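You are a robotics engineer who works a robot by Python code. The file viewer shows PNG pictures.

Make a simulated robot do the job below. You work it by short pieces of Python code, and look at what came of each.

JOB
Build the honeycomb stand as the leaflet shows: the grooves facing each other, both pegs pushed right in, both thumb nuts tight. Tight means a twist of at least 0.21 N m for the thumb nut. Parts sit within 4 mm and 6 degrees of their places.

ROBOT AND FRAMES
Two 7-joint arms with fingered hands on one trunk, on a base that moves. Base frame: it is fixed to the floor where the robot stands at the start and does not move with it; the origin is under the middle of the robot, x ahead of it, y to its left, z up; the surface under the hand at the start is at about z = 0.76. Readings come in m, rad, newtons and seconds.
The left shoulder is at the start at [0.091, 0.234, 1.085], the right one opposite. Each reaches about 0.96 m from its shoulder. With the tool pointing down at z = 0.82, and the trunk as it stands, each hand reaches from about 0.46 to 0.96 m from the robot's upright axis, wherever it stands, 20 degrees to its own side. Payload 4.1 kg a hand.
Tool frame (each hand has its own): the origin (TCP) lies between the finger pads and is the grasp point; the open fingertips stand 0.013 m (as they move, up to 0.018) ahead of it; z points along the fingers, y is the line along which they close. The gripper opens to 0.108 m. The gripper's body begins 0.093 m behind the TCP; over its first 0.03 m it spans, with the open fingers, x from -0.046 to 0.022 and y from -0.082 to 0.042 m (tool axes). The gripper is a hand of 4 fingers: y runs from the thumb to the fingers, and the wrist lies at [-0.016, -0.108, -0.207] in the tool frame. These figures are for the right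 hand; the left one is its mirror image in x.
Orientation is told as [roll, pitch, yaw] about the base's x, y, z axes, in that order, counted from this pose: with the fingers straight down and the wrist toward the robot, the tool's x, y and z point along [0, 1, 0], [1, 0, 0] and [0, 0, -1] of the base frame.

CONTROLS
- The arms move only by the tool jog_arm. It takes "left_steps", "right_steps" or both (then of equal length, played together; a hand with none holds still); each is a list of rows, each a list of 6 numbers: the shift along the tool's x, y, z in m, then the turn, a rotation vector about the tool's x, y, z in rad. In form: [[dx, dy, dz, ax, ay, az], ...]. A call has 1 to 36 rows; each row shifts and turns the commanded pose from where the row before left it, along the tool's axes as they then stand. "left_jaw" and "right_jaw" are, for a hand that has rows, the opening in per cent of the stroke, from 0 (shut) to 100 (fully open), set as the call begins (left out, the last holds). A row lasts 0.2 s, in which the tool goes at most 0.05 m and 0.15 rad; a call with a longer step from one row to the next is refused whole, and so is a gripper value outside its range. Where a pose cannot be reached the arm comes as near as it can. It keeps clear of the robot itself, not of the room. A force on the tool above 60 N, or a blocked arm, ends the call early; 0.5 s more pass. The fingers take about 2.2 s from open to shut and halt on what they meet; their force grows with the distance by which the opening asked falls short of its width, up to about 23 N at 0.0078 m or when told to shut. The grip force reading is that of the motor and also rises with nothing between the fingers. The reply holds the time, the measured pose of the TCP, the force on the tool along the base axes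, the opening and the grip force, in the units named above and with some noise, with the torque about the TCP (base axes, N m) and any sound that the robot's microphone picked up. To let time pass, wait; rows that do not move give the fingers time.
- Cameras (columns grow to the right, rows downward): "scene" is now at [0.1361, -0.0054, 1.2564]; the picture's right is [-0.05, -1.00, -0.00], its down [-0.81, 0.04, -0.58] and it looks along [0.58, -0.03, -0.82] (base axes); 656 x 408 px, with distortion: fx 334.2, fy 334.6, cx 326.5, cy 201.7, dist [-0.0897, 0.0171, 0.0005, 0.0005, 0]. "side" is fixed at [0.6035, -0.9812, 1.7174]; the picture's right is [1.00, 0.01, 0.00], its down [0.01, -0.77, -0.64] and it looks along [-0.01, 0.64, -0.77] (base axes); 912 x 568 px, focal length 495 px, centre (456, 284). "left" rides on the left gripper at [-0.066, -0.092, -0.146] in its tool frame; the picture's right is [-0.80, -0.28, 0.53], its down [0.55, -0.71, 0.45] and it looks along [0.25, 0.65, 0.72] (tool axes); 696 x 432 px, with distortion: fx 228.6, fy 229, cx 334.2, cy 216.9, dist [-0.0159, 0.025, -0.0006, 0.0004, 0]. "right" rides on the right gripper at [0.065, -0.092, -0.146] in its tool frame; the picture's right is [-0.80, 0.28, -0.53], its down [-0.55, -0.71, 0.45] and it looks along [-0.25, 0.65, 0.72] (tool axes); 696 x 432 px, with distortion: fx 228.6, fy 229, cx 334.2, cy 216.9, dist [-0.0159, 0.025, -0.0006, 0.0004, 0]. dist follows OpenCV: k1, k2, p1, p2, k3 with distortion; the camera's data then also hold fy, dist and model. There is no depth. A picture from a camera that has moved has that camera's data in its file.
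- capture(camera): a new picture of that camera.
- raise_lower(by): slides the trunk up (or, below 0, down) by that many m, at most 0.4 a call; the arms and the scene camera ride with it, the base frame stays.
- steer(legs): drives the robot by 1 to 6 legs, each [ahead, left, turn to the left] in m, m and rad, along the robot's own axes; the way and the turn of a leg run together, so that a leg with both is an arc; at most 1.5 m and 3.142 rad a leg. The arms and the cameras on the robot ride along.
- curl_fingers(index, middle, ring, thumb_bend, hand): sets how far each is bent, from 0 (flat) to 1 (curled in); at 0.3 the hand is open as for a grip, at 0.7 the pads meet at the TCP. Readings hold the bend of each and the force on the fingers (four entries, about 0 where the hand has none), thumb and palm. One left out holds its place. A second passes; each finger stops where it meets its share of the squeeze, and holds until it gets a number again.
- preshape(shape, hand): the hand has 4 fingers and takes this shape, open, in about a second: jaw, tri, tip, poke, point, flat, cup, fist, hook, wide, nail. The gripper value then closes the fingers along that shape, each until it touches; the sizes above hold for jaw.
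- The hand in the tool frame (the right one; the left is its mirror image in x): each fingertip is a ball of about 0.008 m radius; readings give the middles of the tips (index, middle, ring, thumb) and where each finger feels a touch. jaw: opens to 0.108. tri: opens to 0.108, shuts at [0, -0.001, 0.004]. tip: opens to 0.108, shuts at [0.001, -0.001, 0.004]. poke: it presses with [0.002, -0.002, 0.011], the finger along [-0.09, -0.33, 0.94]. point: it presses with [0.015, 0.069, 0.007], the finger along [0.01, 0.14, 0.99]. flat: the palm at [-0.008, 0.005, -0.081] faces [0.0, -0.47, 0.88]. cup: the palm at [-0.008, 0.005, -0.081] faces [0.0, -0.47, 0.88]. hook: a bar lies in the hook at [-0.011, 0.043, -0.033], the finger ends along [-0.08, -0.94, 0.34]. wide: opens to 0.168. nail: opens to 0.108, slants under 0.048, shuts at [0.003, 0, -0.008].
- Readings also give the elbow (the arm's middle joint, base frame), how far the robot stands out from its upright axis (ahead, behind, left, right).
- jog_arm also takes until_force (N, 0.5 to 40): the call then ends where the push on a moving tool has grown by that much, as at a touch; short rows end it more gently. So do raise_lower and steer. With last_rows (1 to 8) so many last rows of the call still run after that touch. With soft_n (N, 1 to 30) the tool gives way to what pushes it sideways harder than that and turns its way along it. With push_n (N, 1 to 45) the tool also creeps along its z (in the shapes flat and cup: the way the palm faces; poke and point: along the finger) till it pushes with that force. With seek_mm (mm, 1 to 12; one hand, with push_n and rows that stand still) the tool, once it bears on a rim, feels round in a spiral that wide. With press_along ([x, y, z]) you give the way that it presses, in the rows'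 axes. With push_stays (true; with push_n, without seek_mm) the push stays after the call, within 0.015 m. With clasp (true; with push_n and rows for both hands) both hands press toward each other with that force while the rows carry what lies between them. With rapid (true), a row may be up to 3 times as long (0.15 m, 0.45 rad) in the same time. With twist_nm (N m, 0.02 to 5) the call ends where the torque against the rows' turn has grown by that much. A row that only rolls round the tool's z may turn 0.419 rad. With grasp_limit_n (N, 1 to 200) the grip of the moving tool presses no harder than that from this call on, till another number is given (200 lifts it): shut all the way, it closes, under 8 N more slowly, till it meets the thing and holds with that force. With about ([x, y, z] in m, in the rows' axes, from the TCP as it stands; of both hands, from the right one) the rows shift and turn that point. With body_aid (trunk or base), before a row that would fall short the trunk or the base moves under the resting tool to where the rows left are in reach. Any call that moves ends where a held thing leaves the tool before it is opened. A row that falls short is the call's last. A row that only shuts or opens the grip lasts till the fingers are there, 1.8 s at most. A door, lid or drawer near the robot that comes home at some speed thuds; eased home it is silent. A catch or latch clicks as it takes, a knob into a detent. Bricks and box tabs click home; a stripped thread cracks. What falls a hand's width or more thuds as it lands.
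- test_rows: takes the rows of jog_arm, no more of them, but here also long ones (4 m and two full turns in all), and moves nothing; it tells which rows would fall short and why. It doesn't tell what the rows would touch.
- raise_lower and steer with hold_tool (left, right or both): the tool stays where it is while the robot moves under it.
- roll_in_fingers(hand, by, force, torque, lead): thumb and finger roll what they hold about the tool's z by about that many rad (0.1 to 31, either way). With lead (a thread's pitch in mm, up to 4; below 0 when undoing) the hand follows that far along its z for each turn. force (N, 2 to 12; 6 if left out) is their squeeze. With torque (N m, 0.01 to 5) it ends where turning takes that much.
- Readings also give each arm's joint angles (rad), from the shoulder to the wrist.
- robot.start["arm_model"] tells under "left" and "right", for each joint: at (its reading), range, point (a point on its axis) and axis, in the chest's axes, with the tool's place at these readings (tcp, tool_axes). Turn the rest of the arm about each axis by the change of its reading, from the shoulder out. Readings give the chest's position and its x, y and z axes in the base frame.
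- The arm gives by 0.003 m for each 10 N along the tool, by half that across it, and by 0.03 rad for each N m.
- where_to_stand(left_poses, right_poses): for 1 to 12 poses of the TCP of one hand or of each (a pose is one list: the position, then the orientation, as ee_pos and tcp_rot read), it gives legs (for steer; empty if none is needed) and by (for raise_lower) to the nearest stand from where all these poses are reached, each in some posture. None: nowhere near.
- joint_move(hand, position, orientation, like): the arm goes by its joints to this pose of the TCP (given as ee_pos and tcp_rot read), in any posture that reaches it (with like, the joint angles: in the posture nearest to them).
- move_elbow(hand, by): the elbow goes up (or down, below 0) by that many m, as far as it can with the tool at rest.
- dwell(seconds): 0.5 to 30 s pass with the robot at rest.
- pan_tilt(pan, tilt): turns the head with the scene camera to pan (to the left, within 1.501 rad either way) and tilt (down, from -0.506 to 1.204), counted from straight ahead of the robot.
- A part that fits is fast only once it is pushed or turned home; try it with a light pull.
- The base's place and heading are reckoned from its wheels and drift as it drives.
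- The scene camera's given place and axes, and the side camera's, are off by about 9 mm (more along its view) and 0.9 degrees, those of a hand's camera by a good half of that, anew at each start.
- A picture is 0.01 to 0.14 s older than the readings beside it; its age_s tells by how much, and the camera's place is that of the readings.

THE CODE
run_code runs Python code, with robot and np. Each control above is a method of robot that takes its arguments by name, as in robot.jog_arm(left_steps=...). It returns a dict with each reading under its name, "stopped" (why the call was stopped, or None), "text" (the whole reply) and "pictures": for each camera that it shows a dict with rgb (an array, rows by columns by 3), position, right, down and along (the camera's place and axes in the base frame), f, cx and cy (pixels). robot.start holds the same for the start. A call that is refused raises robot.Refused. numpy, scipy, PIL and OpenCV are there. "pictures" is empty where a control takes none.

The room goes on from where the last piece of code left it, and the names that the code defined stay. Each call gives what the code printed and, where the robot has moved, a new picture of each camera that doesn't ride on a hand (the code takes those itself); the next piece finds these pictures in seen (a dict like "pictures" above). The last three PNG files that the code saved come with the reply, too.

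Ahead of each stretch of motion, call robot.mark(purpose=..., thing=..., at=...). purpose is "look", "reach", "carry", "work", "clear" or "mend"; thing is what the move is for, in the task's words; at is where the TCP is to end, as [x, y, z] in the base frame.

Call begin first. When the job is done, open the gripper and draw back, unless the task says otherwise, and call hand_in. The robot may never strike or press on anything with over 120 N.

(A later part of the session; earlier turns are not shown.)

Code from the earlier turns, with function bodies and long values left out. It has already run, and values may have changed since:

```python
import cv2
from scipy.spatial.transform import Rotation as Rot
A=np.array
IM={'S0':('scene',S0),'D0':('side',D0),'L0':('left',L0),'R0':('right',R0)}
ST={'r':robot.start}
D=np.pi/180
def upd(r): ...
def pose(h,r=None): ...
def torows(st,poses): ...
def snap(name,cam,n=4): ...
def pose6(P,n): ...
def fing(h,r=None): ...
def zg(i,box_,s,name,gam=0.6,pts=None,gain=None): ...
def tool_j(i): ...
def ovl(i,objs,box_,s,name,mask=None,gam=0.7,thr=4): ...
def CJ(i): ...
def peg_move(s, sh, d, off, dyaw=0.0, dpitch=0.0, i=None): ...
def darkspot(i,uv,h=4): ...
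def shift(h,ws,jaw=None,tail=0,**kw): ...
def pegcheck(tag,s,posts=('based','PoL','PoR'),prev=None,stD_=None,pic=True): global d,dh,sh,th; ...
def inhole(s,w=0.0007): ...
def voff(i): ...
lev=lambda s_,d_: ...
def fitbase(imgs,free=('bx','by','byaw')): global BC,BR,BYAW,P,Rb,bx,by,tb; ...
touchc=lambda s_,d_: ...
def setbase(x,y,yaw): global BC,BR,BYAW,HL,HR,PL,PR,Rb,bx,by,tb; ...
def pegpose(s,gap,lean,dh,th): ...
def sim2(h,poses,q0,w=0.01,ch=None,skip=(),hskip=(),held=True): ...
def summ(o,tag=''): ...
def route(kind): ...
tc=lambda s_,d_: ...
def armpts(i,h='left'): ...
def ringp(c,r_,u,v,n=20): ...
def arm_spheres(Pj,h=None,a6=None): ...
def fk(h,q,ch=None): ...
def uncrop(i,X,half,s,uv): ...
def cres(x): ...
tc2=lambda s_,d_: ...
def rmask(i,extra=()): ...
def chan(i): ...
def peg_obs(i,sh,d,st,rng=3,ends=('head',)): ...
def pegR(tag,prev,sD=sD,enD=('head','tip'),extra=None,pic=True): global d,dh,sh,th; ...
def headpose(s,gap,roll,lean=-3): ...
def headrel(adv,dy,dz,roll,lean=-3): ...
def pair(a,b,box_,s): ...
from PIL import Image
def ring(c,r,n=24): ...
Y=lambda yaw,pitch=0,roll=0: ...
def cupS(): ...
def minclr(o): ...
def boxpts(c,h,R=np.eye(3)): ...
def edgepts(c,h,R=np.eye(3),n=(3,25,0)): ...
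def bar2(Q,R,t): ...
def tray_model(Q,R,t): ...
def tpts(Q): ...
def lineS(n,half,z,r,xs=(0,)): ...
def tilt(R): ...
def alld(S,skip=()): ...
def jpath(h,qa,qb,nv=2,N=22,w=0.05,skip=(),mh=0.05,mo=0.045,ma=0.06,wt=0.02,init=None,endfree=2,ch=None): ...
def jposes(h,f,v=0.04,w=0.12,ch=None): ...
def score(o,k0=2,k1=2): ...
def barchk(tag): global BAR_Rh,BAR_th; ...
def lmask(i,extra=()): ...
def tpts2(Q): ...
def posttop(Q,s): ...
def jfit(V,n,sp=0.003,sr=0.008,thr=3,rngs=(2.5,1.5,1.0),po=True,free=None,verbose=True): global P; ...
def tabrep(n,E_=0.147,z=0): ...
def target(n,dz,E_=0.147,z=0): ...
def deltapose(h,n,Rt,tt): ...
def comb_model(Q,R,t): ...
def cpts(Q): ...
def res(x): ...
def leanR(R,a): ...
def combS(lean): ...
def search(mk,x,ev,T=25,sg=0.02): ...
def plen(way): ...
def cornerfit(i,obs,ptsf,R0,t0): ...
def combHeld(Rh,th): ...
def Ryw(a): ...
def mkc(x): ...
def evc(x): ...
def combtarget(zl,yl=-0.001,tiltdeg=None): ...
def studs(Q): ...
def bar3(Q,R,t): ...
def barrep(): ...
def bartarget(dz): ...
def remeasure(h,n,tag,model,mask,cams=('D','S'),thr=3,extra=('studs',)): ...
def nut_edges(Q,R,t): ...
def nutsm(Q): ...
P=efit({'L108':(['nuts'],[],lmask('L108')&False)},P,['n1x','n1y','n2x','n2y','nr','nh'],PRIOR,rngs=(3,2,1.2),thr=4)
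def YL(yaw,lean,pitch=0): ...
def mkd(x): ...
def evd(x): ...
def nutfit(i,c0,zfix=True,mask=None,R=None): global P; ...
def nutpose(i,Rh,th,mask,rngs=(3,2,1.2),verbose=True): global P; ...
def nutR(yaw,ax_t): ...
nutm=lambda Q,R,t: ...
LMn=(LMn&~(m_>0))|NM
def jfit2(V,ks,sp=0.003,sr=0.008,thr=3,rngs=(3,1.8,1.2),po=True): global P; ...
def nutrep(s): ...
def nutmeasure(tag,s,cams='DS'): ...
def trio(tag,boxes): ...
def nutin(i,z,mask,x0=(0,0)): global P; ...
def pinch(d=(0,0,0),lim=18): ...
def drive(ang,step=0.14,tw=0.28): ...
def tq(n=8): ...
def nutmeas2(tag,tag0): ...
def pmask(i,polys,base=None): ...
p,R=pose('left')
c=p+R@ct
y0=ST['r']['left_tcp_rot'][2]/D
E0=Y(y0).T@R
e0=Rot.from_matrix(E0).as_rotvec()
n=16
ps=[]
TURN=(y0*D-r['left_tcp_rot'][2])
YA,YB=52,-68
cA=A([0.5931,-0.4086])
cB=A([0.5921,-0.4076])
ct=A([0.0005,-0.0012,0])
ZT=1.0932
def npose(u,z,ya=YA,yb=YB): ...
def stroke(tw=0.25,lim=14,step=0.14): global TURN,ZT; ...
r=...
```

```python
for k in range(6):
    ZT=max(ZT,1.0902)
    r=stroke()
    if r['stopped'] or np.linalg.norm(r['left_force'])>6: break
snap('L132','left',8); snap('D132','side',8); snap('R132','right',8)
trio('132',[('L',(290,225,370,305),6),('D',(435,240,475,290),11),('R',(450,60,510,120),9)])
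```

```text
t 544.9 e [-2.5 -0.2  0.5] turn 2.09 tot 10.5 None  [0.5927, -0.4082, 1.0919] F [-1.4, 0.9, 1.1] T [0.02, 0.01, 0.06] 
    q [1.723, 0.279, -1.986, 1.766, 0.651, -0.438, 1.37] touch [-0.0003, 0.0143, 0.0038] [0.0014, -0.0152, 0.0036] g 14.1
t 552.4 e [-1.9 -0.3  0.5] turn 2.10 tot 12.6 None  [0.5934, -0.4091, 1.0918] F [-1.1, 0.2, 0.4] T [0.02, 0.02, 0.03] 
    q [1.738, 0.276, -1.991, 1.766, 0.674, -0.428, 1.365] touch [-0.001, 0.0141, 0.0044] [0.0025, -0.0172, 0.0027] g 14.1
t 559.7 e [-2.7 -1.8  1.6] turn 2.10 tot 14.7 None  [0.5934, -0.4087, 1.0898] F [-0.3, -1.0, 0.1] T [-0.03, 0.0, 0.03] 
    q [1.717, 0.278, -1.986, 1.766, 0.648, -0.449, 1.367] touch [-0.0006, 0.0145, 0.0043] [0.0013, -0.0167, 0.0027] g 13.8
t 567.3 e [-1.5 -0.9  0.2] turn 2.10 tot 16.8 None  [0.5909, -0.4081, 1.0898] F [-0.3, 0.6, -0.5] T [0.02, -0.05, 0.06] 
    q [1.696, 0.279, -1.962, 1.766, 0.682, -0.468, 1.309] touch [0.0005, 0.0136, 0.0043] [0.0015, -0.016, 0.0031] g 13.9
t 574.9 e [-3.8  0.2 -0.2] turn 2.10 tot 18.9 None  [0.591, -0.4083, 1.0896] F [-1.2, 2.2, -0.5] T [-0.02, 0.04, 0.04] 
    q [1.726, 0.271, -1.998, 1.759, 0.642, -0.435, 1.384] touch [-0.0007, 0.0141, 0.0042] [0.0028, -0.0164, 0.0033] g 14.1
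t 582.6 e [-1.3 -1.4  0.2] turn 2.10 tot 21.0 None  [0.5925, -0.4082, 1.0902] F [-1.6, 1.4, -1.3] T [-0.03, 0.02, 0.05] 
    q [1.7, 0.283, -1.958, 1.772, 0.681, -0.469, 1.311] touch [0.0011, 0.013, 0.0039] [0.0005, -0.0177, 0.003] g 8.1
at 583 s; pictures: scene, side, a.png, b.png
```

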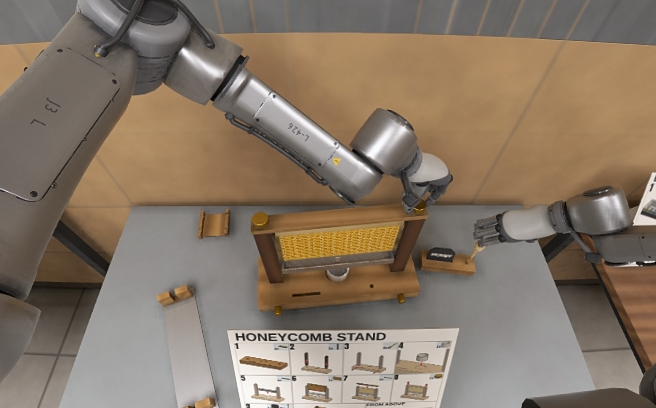

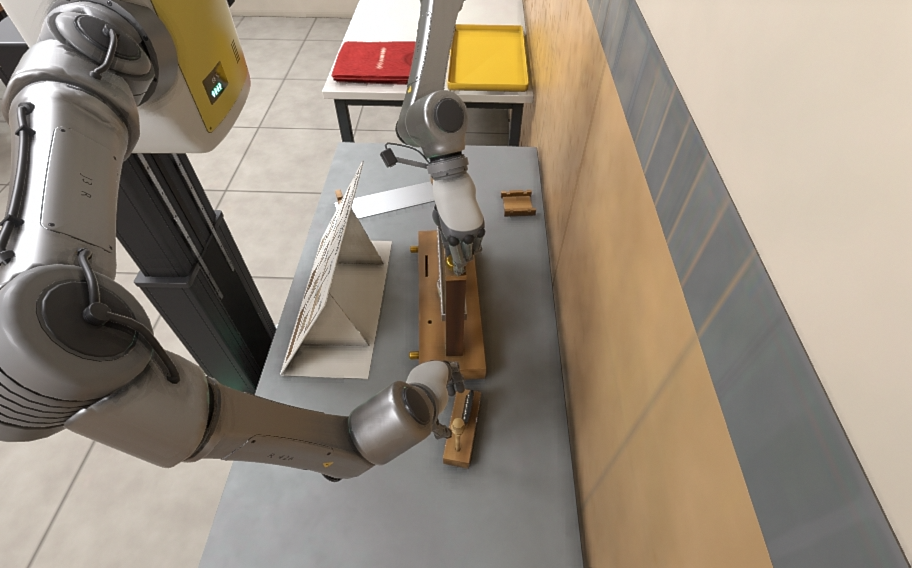

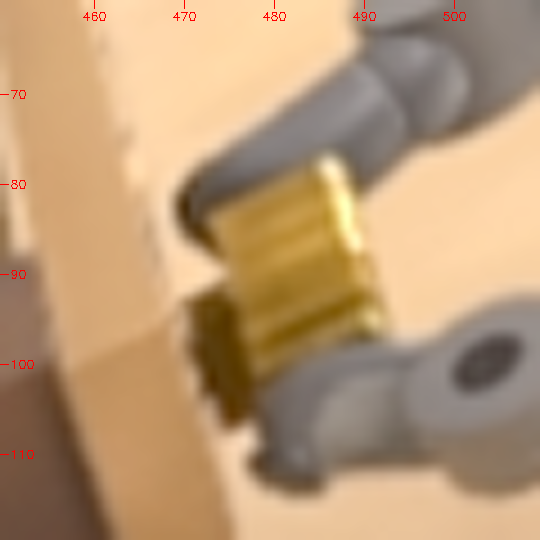

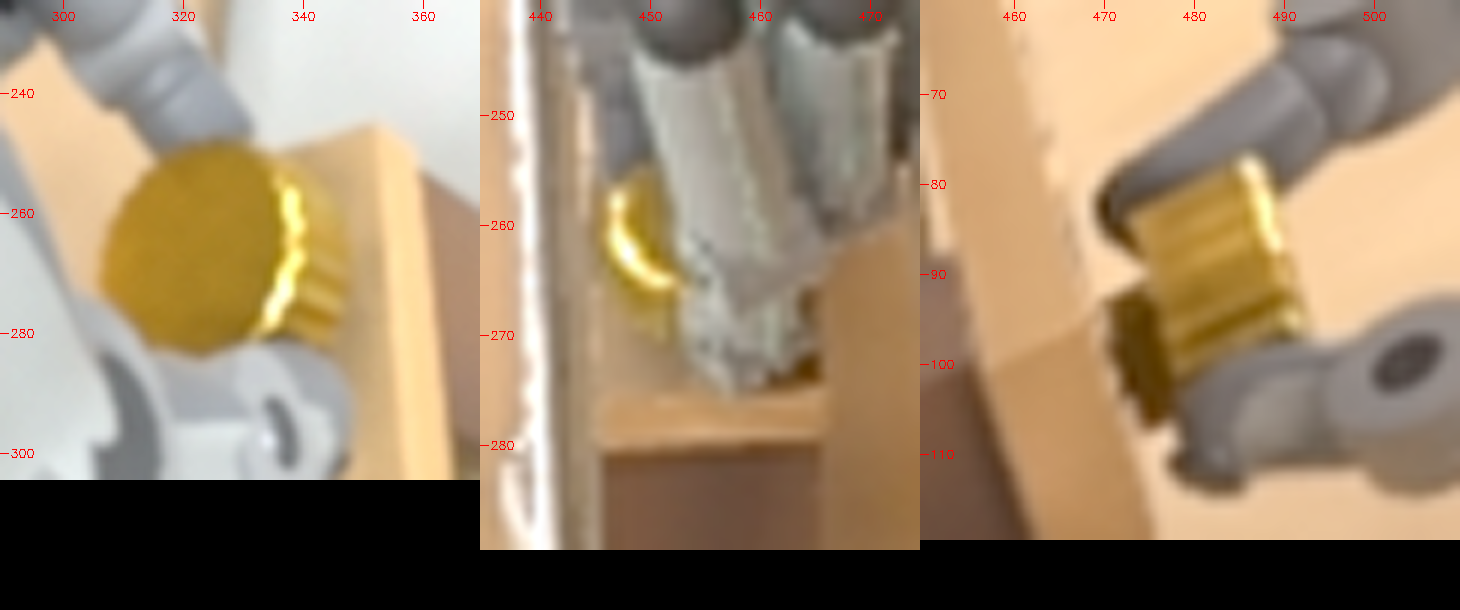

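```python
def pair(ids,b,s,name,gam=0.8):
    ims=[]
    for i in ids: zg(i,b,s,name,gam=gam,gain=230); ims.append(np.array(Image.open(name)))
    Image.fromarray(np.hstack(ims)).save(name)
pair(['D123','D131','D132'],(405,255,495,385),5,'a1.png')
pair(['D123','D131','D132'],(405,140,495,260),5,'a2.png')
def lshift(i0,i1,b):
    x0,y0,x1,y1=b; g=lambda i:cv2.cvtColor(IM[i][1]['rgb'].astype(np.uint8),cv2.COLOR_RGB2GRAY).astype(np.float32)
    a=g(i0)[y0:y1,x0:x1]; c=g(i1); W=np.array([[1,0,x0],[0,1,y0]],np.float32)
    try: cc,W=cv2.findTransformECC(a,c,W,cv2.MOTION_TRANSLATION,(3,60,1e-5),None,1)
    except Exception as e: return None
    return np.round([W[0,2]-x0,W[1,2]-y0,cc],2)
for nm,b in dict(pegR=(404,346,426,364),hole=(422,314,437,328),pegL=(405,240,432,280),cornerBR=(470,360,492,382),easel=(340,360,380,385),postfoot=(440,345,470,360),nutL=(435,145,460,165),pegrest=(496,186,540,220)).items():
    print(nm,[lshift('D123',i,b) for i in ('D127','D130','D131','D132')])
```

```text
pegR [array([0.11, 0.09, 0.99]), array([0.12, 0.05, 0.99]), array([0.13, 0.08, 0.99]), array([0.11, 0.04, 0.98])]
hole [array([0.02, 0.01, 1.  ]), array([0.09, 0.01, 0.99]), array([0.07, 0.01, 0.98]), array([-0.04,  0.03,  1.  ])]
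pegL [array([0.02, 0.09, 0.99]), array([-0.02, -0.01,  1.  ]), array([-0.01,  0.02,  0.99]), array([-0.01, -0.05,  1.  ])]
cornerBR [array([-0.01,  0.07,  1.  ]), array([0.16, 0.19, 1.  ]), array([ 0.17, -0.08,  0.99]), array([-0.01,  0.06,  1.  ])]
easel [array([0.01, 0.01, 1.  ]), array([0.14, 0.01, 1.  ]), array([ 0.14, -0.  ,  1.  ]), array([ 0.03, -0.01,  1.  ])]
postfoot [array([0.05, 0.04, 1.  ]), array([0.07, 0.16, 0.99]), array([-0.12, -0.15,  0.98]), array([ 0.05, -0.11,  0.98])]
nutL [array([0.43, 2.48, 0.72]), None, None, None]
pegrest [array([ 0.03, -0.02,  1.  ]), array([ 0.02, -0.11,  0.99]), array([ 0.01, -0.12,  0.99]), array([-0.  , -0.03,  1.  ])]
at 583 s; pictures: a1.png, a2.png
```

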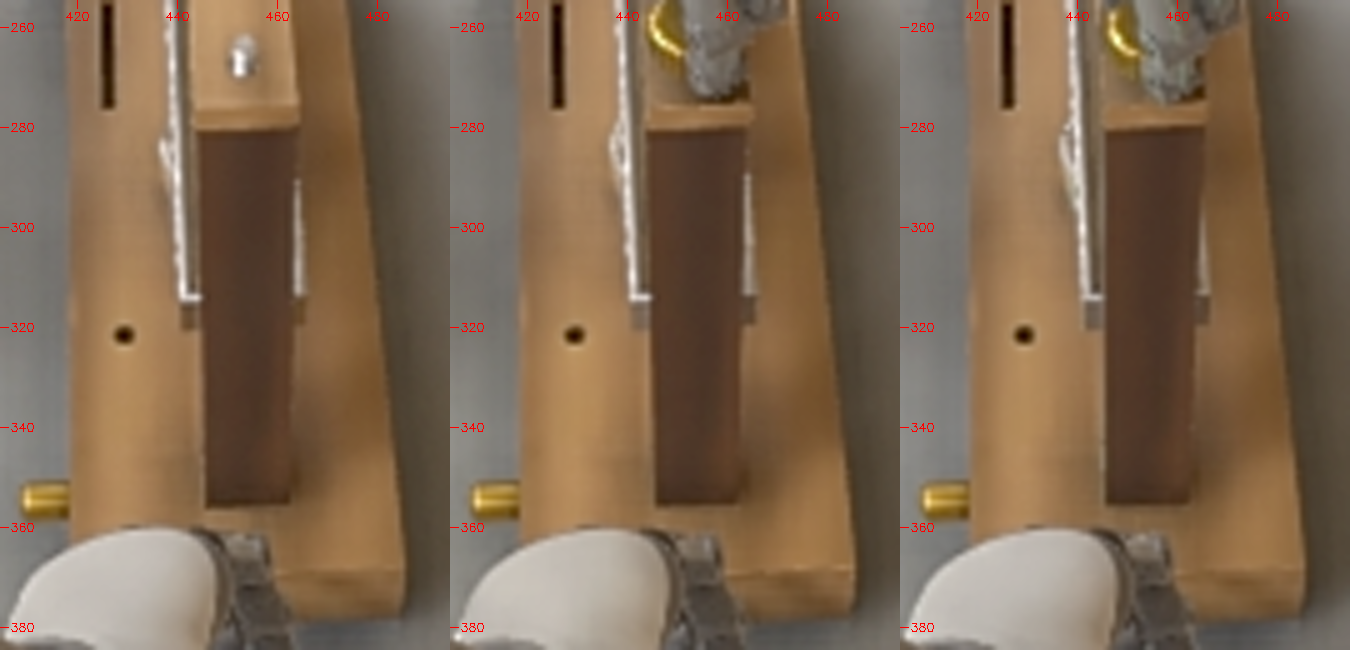

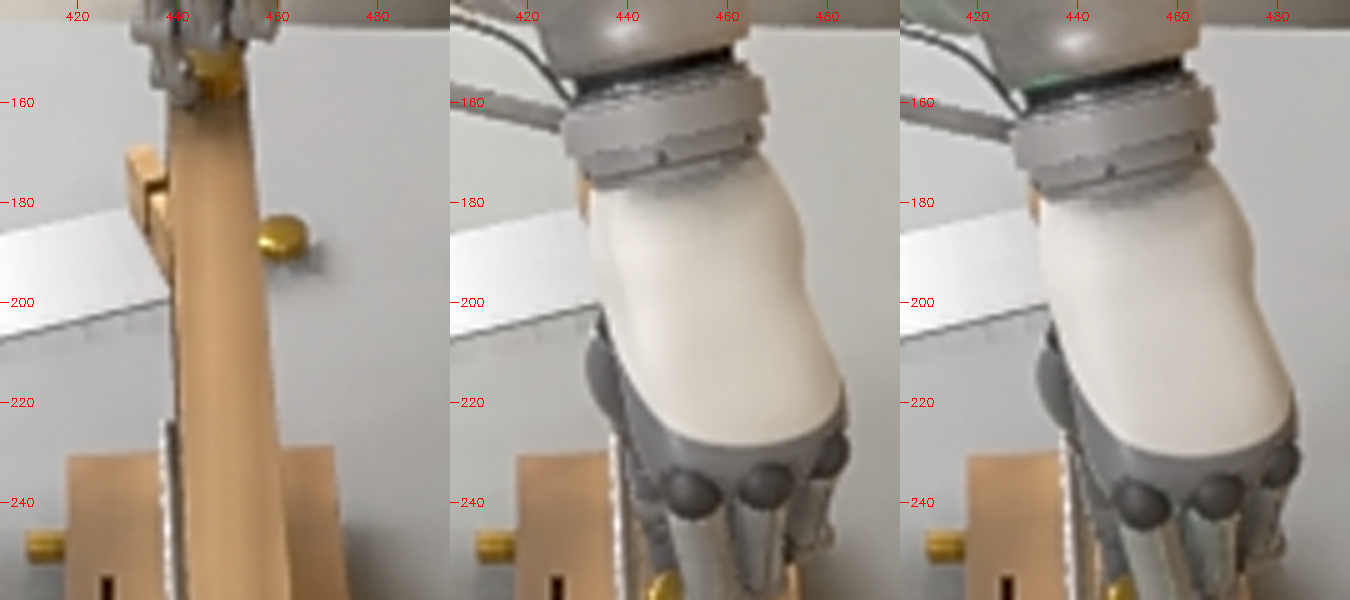

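```python
cA=A([0.5916,-0.4086]); cB=A([0.5906,-0.4080])
for k in range(2):
    ZT=1.0897
    r=stroke(tw=0.26,lim=18)
    snap('D%d'%(133+k),'side',4); print('   bar end shift px',lshift('D127','D%d'%(133+k),(438,281,470,292)))
    if r['stopped'] or np.linalg.norm(r['left_force'])>6: break
snap('L134','left',8); snap('D134','side',8); snap('R134','right',8)
trio('134',[('L',(290,225,370,305),6),('D',(435,240,475,290),11),('R',(450,60,510,120),9)])
print(lshift('D127','D132',(438,281,470,292)),lshift('D127','D123',(438,281,470,292)))
```

```text
t 590.1 e [ 0.1 -0.5  0.4] turn 2.09 tot 23.0 None  [0.5905, -0.4089, 1.0899] F [-0.6, 4.0, -0.2] T [0.01, 0.0, 0.05] 
    q [1.745, 0.271, -2.004, 1.768, 0.651, -0.428, 1.393] touch [0.0011, 0.0147, 0.0036] [0.0023, -0.0153, 0.0033] g 18.3
   bar end shift px [ 0.32 -0.06  0.98]
t 597.4 e [-2.1 -1.2  0.7] turn 2.10 tot 25.1 None  [0.5909, -0.4092, 1.0884] F [0.3, 1.6, -0.9] T [-0.05, 0.0, 0.01] 
    q [1.73, 0.265, -2.0, 1.761, 0.648, -0.433, 1.379] touch [0.0008, 0.0146, 0.0038] [-0.0004, -0.0162, 0.003] g 17.9
   bar end shift px [-0.23 -0.13  0.95]
[0.53 0.98 0.97] [ 0.   -0.02  1.  ]
at 597 s; pictures: scene, side, a.png, b.png
```

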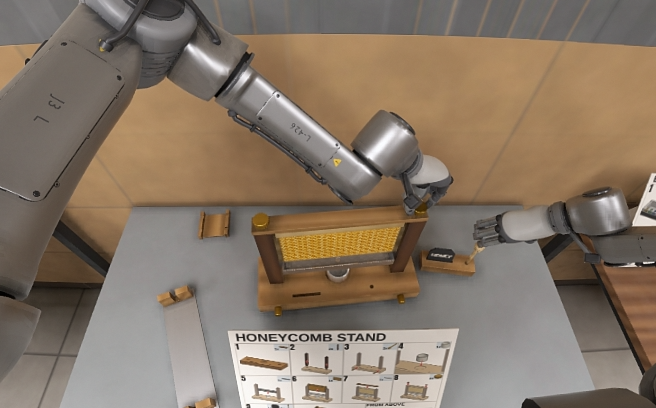

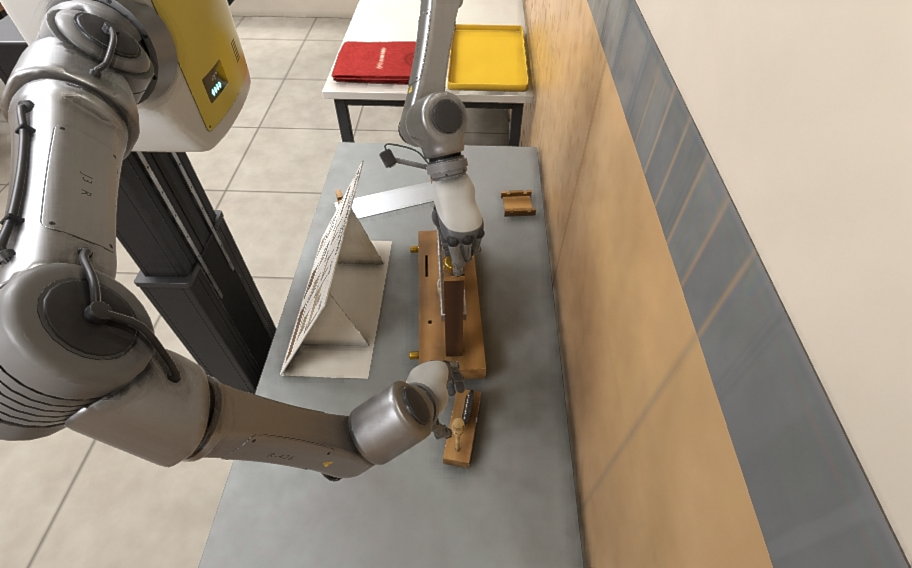

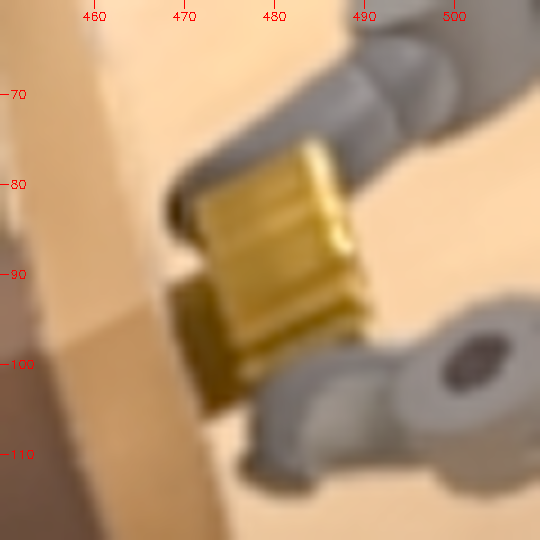

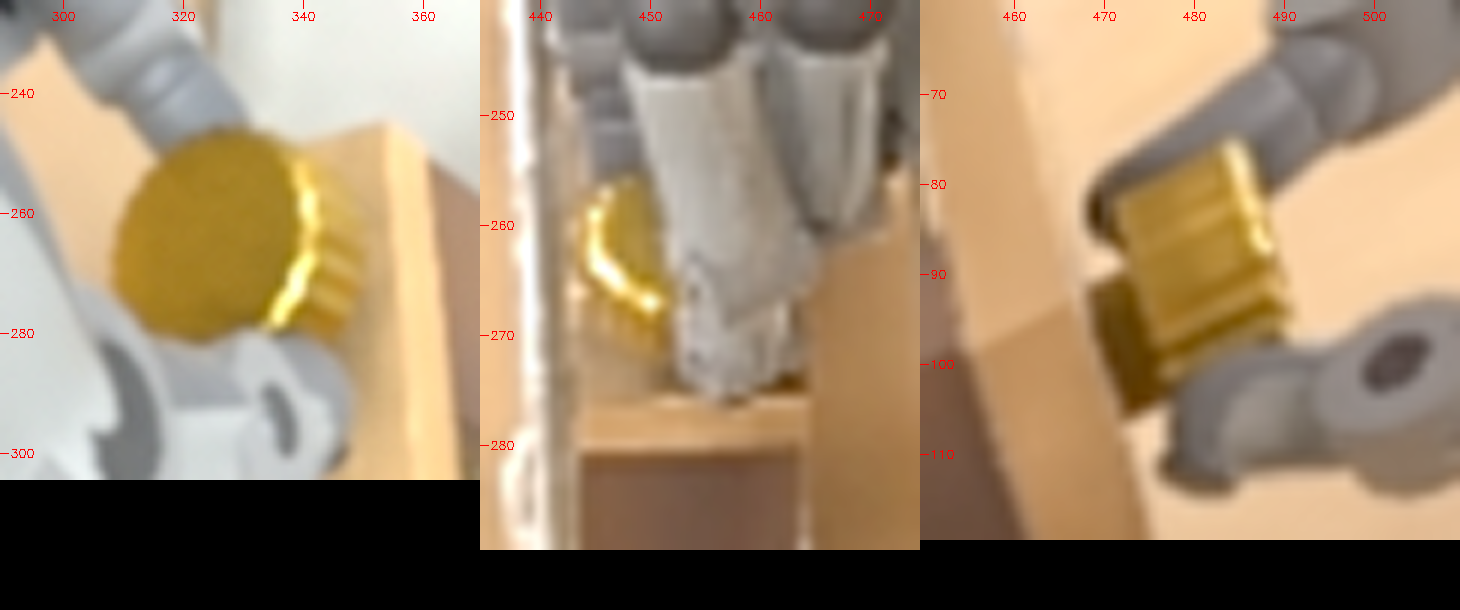

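```python
ZT=1.0897
r=stroke(tw=0.26,lim=18,step=0.11); fing('left')
snap('L135','left',8); snap('D135','side',8); snap('R135','right',8)
trio('135',[('L',(290,225,370,305),6),('D',(435,240,475,290),11),('R',(450,60,510,120),9)])
```

```text
t 606.5 e [-2.3 -1.7 -2.4] turn 2.09 tot 27.2 None  [0.5915, -0.4086, 1.092] F [0.0, 1.4, -0.6] T [-0.04, -0.02, 0.06] 
    q [1.738, 0.281, -1.984, 1.78, 0.663, -0.445, 1.37] touch [0.0015, 0.0154, 0.004] [0.0003, -0.0161, 0.0026] g 18.1
   tips [[0.0004, 0.02, 0.0049], [0.0087, -0.0034, -0.0635], [0.0265, -0.0049, -0.071], [0.0014, -0.0205, 0.0028]] 
   touch [[0.0015, 0.0154, 0.004], None, None, [0.0003, -0.0161, 0.0026]] ff [16.5, 0.0, 0.1, 0.0, 18.1, 0.0] w 0.0237 g 18.1 F [0.0, 1.4, -0.6] T [-0.04, -0.02, 0.06]
at 606 s; pictures: scene, side, a.png, b.png
```

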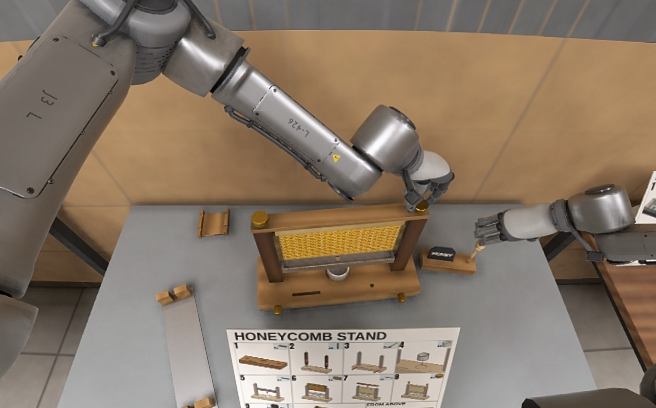

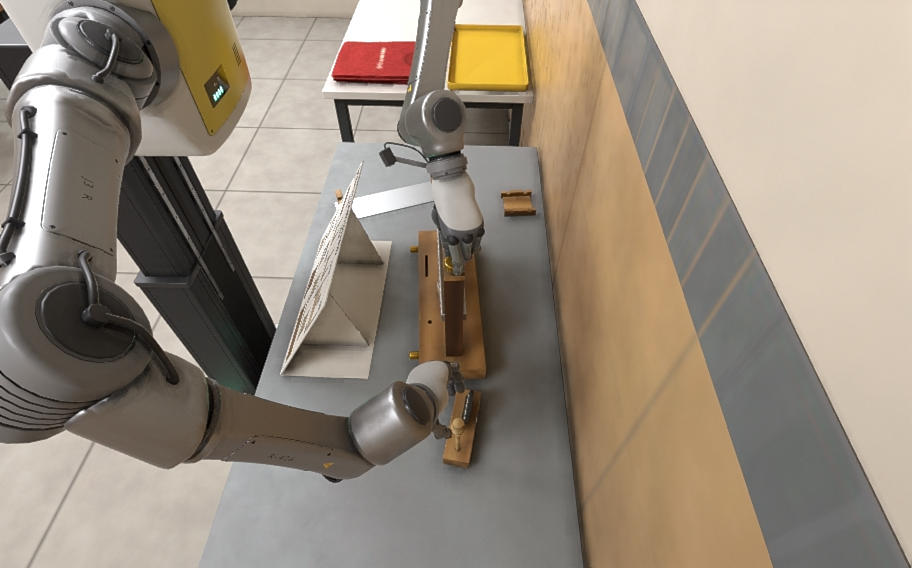

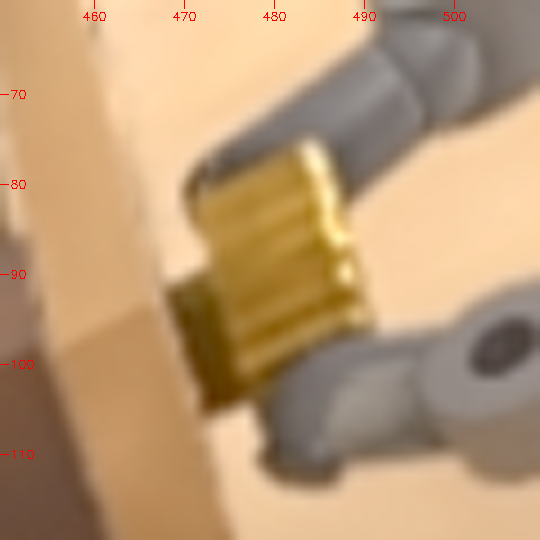

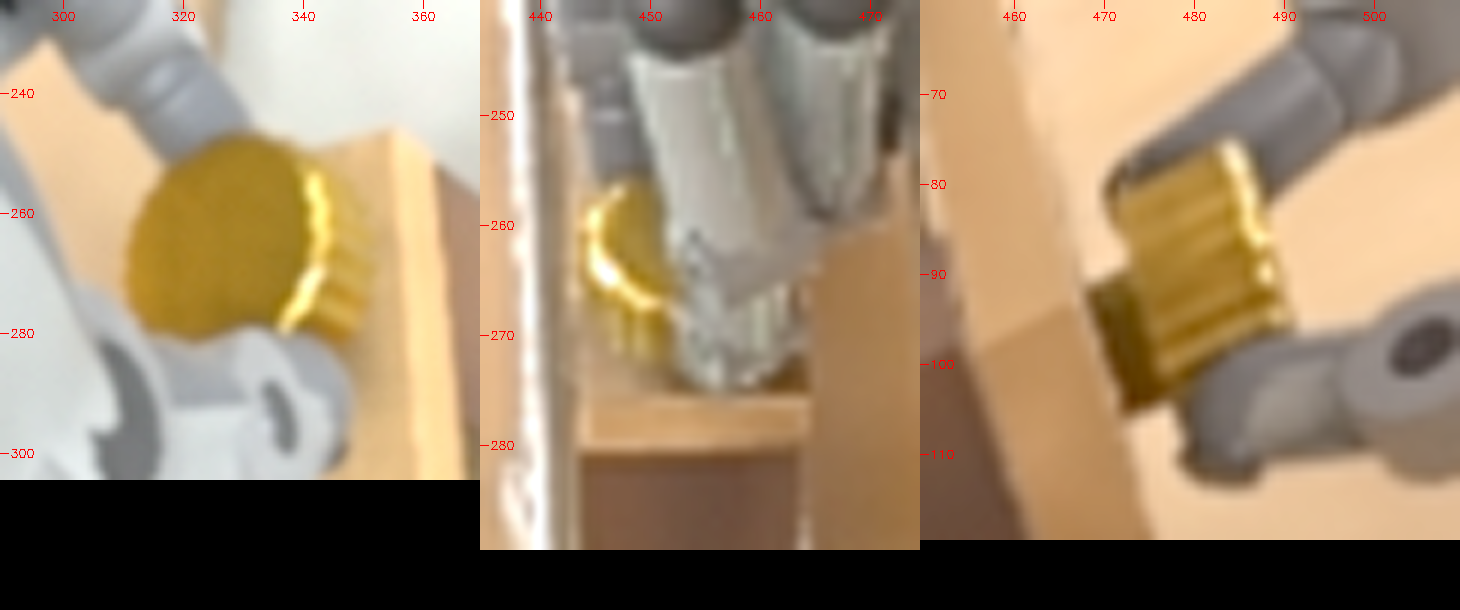

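```python
ZT=1.0895
r=stroke(tw=0.26,lim=18,step=0.11); fing('left')
snap('L136','left',8); snap('D136','side',8); snap('R136','right',8)
trio('136',[('L',(290,225,370,305),6),('D',(435,240,475,290),11),('R',(450,60,510,120),9)])
```

```text
t 615.5 e [-3.4 -0.8  3.6] turn 2.10 tot 29.3 None  [0.5902, -0.4112, 1.0891] F [-3.6, -0.9, -0.3] T [-0.02, 0.04, 0.19] 
    q [1.726, 0.276, -1.986, 1.768, 0.646, -0.44, 1.374] touch [0.0013, 0.0141, 0.0044] [0.0035, -0.0159, 0.0019] g 18.3
   tips [[-0.0008, 0.0182, 0.0042], [0.009, -0.0034, -0.0628], [0.0268, -0.0045, -0.0709], [0.0005, -0.0213, 0.002]] 
   touch [[0.0013, 0.0141, 0.0044], None, None, [0.0035, -0.0159, 0.0019]] ff [14.4, 0.0, 0.1, 0.0, 17.2, 0.0] w 0.0237 g 18.3 F [-3.6, -0.9, -0.3] T [-0.02, 0.04, 0.19]
at 615 s; pictures: scene, side, a.png, b.png
```

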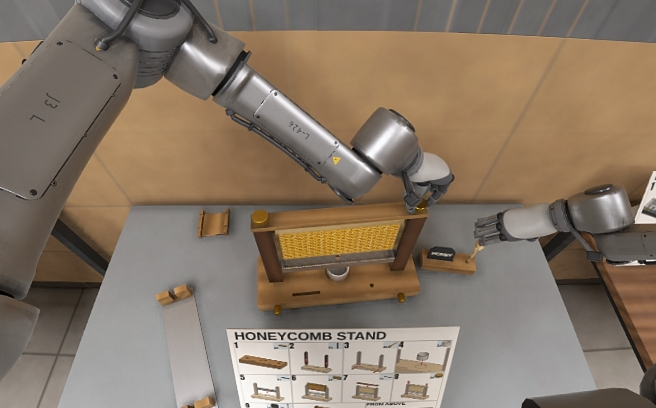

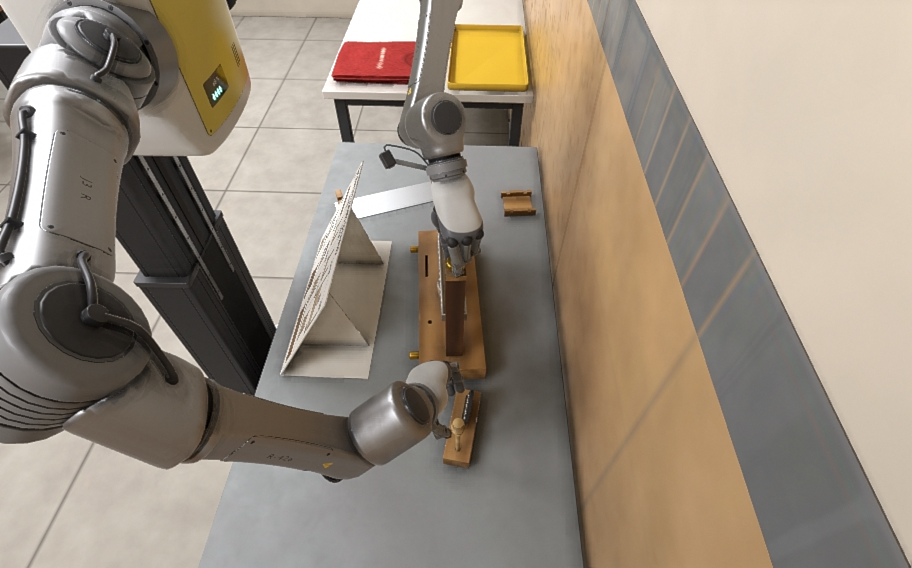

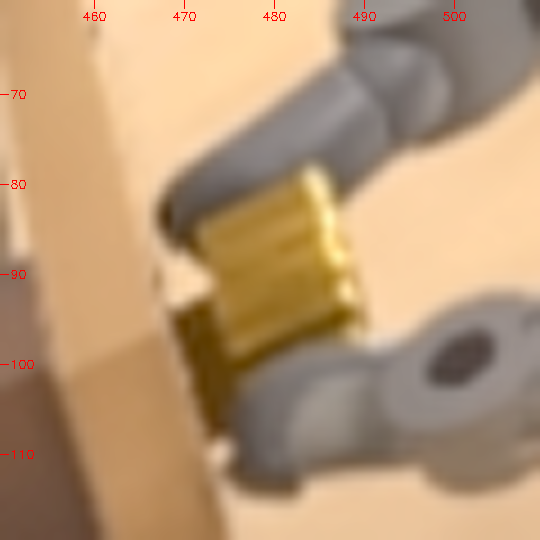

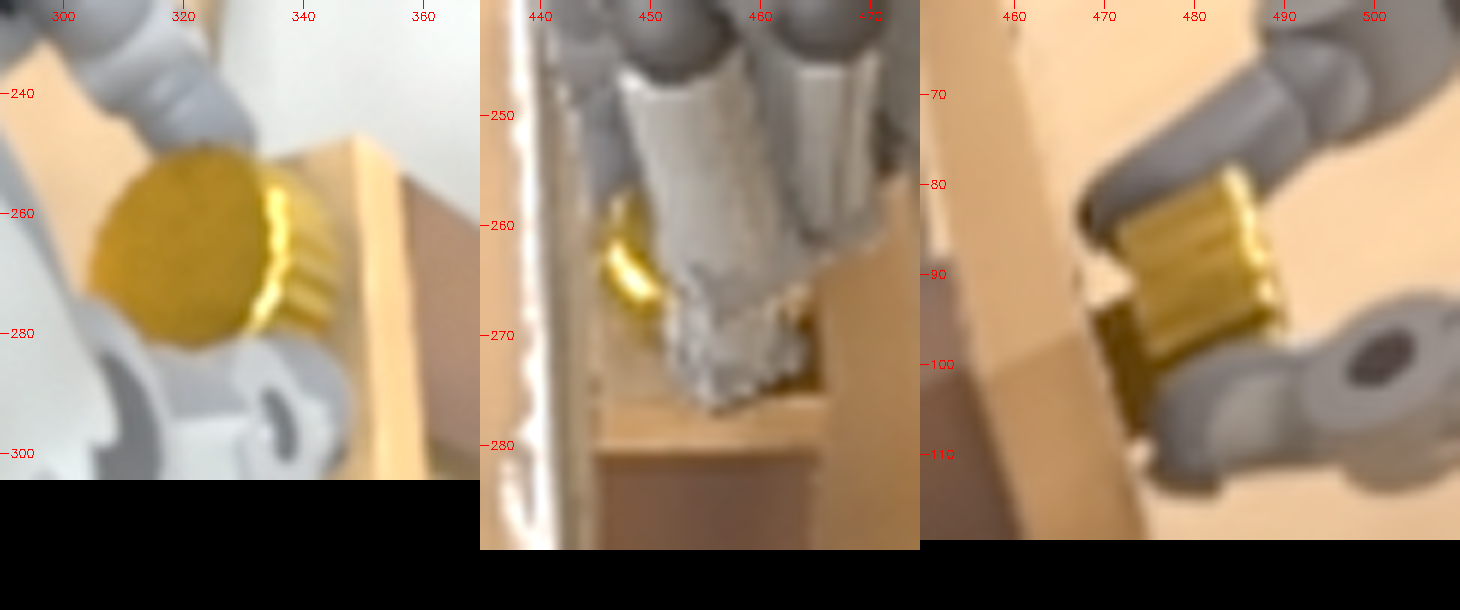

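```python
st=pose('left'); y=ST['r']['left_tcp_rot'][2]/D
pe,Re=npose((YA-5)/(YA-YB),1.0902); n=9
ps=[st]*2+[(st[0]+(pe-st[0])*k/n,Y(y+(5-y)*k/n)) for k in range(1,n+1)]+[(pe,Re)]
r=upd(robot.jog_arm(left_steps=torows(st,ps),left_jaw=39)); print(r['stopped'],r['time'],r['left_ee_pos'],pe); fing('left')
snap('L137','left',8); snap('D137','side',8); snap('R137','right',8)
trio('137',[('L',(290,225,370,305),6),('D',(435,240,475,290),11),('R',(450,60,510,120),9)])
zt=pose('left')[0][2]-1.0785
nutin('L137',zt,LMn&False)
print(zt,lshift('D127','D137',(438,281,470,292)))
```

```text
None 619.8 [0.5948, -0.4071, 1.0888] [ 0.5924 -0.4088  1.0902]
   tips [[0.0002, 0.0293, 0.0051], [0.0103, -0.0054, -0.0508], [0.0271, -0.0081, -0.0605], [0.0024, -0.0299, 0.0036]] 
   touch None ff [0.0, 0.1, 0.0, 0.0, 0.0, 0.0] w 0.043 g 0.2 F [-0.4, -0.3, 0.0] T [-0.06, -0.05, 0.01]
L137 disc base in tool [-2.9 -1.6 10.3] world [ 0.5927 -0.4109  1.0787]
L137 disc base in tool [ 0.8  0.4 18.4] world [ 0.5944 -0.407   1.0707]
0.010299999999999976 [-0.03 -0.17  0.97]
at 620 s; pictures: scene, side, a.png, b.png
```

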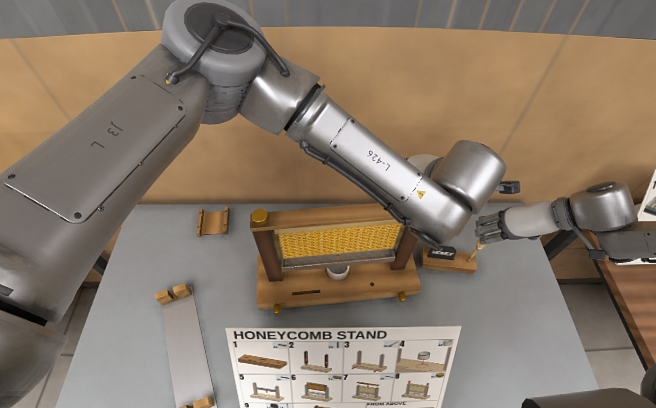

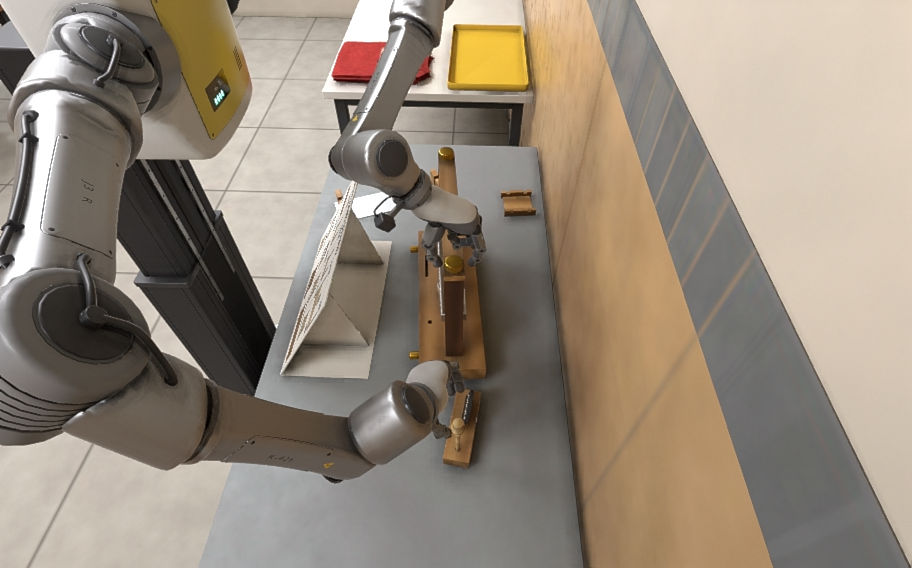

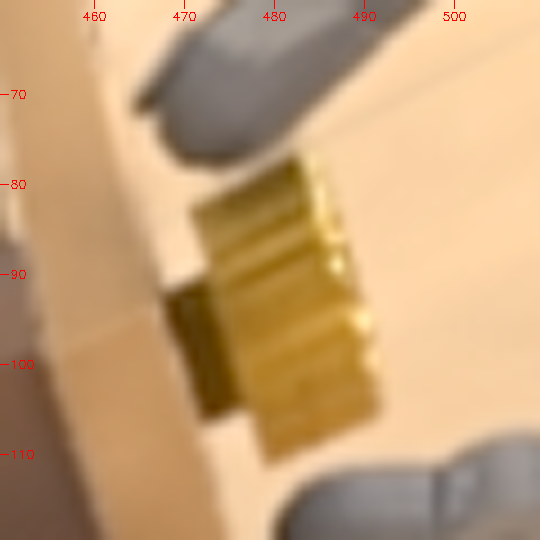

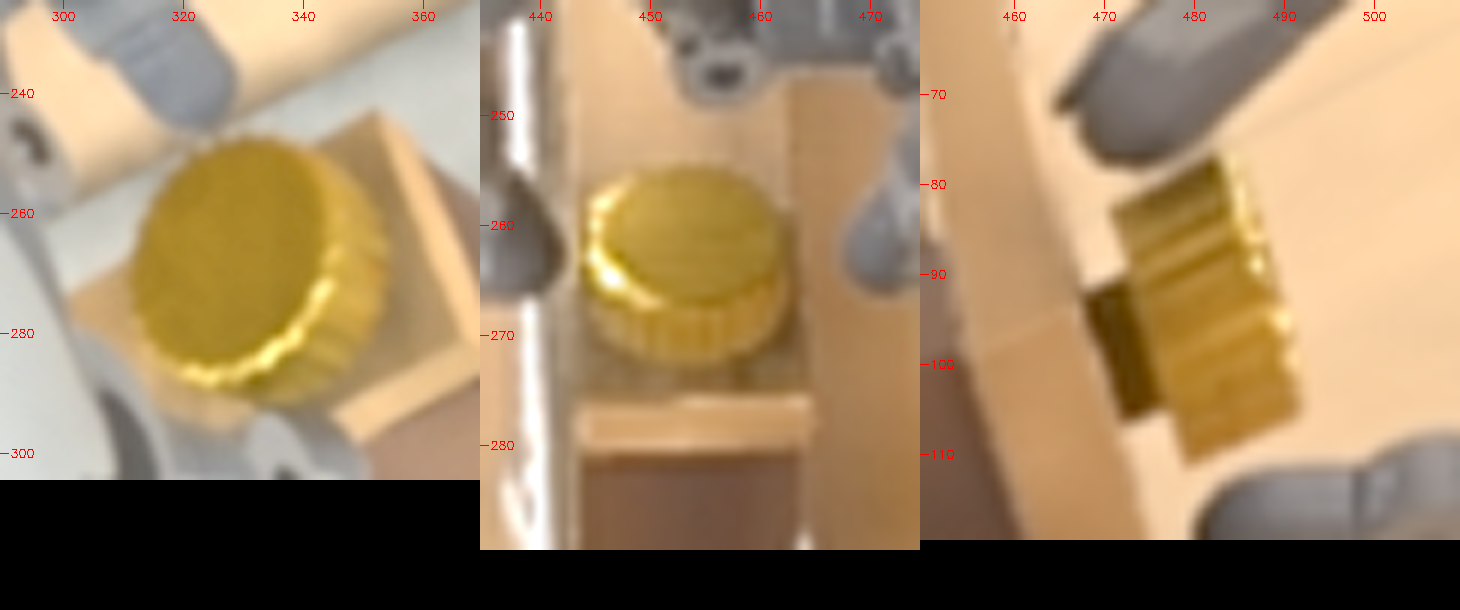

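```python
p,R=pose('left')
r=upd(robot.jog_arm(left_steps=[[-0.0027,-0.0012,-0.0008,0,0,0],[0]*6])); print(np.round(R.T@(pose('left')[0]-p)*1e3,1),r['left_ee_pos'])
snap('L138','left',6); nutin('L138',pose('left')[0][2]-1.0785,LMn&False)
t=pose6(P,'nutT')[1]
```

```text
[-3.4 -1.8 -0.5] [0.5933, -0.4107, 1.0893]
L138 disc base in tool [-0.3 -1.  10.8] world [ 0.5925 -0.4113  1.0787]
L138 disc base in tool [ 4.8  2.2 19.9] world [ 0.5953 -0.4059  1.0696]
at 620 s; pictures: scene, side
```

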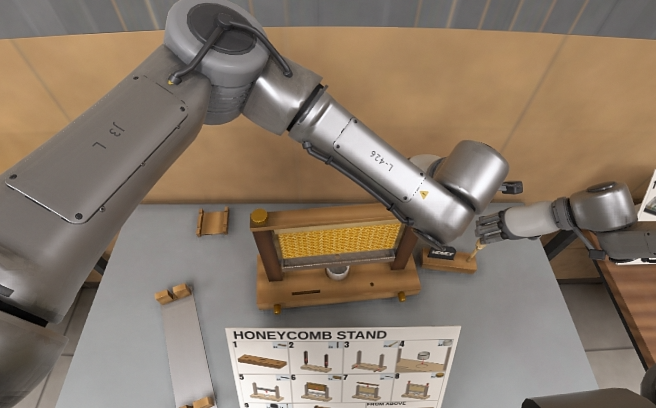

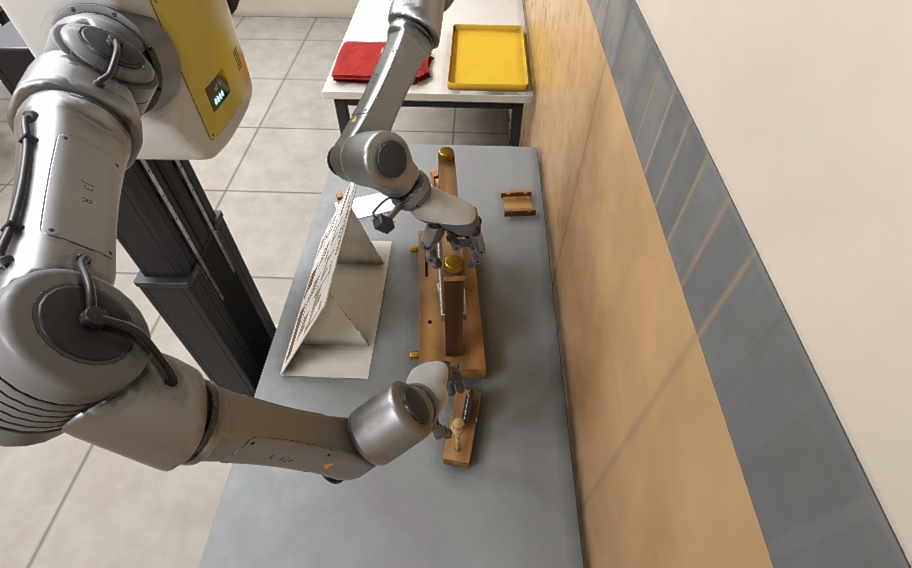

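```python
r=pinch(lim=18)
r=drive(0.96,step=0.06,tw=0.29)
snap('L139','left',8); snap('D139','side',8); snap('R139','right',8)
trio('139',[('L',(290,225,370,305),6),('D',(435,240,475,290),11),('R',(450,60,510,120),9)])
print(lshift('D127','D139',(438,281,470,292)))
```

```text
pinch t 622.3 None
   tips [[0.0003, 0.0187, 0.0042], [0.0084, -0.0034, -0.0626], [0.0268, -0.0069, -0.0703], [0.0016, -0.0239, 0.0028]] 
   touch [[0.0009, 0.0137, 0.004], None, None, [0.0021, -0.0174, 0.0033]] ff [7.8, 0.0, 0.0, 0.0, 8.4, 0.1] w 0.0267 g 7.7 F [-0.39, -0.38, -0.02] T [-0.03, 0.03, -0.04]
drive t 624.7 stopped stopped in row 7 (left hand): the torque grew by the amount asked; the commanded pose is now the measured one turned 0.35  [0.5922, -0.4114, 1.0888] [1.679, 0.138, -1.817, 1.812, 0.803, -1.236, 2.049]
   tips [[-0.0028, 0.0186, 0.0028], [0.0097, -0.0035, -0.0631], [0.0264, -0.0037, -0.071], [0.0012, -0.0199, 0.0028]] 
   touch [[-0.0006, 0.0147, 0.004], None, None, [0.0013, -0.0156, 0.0028]] ff [15.3, 0.1, 0.0, 0.0, 16.7, 0.0] w 0.0256 g 18.0 F [-0.9, -2.7, -0.2] T [0.0, -0.02, 0.01]
[0.28 0.06 0.98]
at 625 s; pictures: scene, side, a.png, b.png
```

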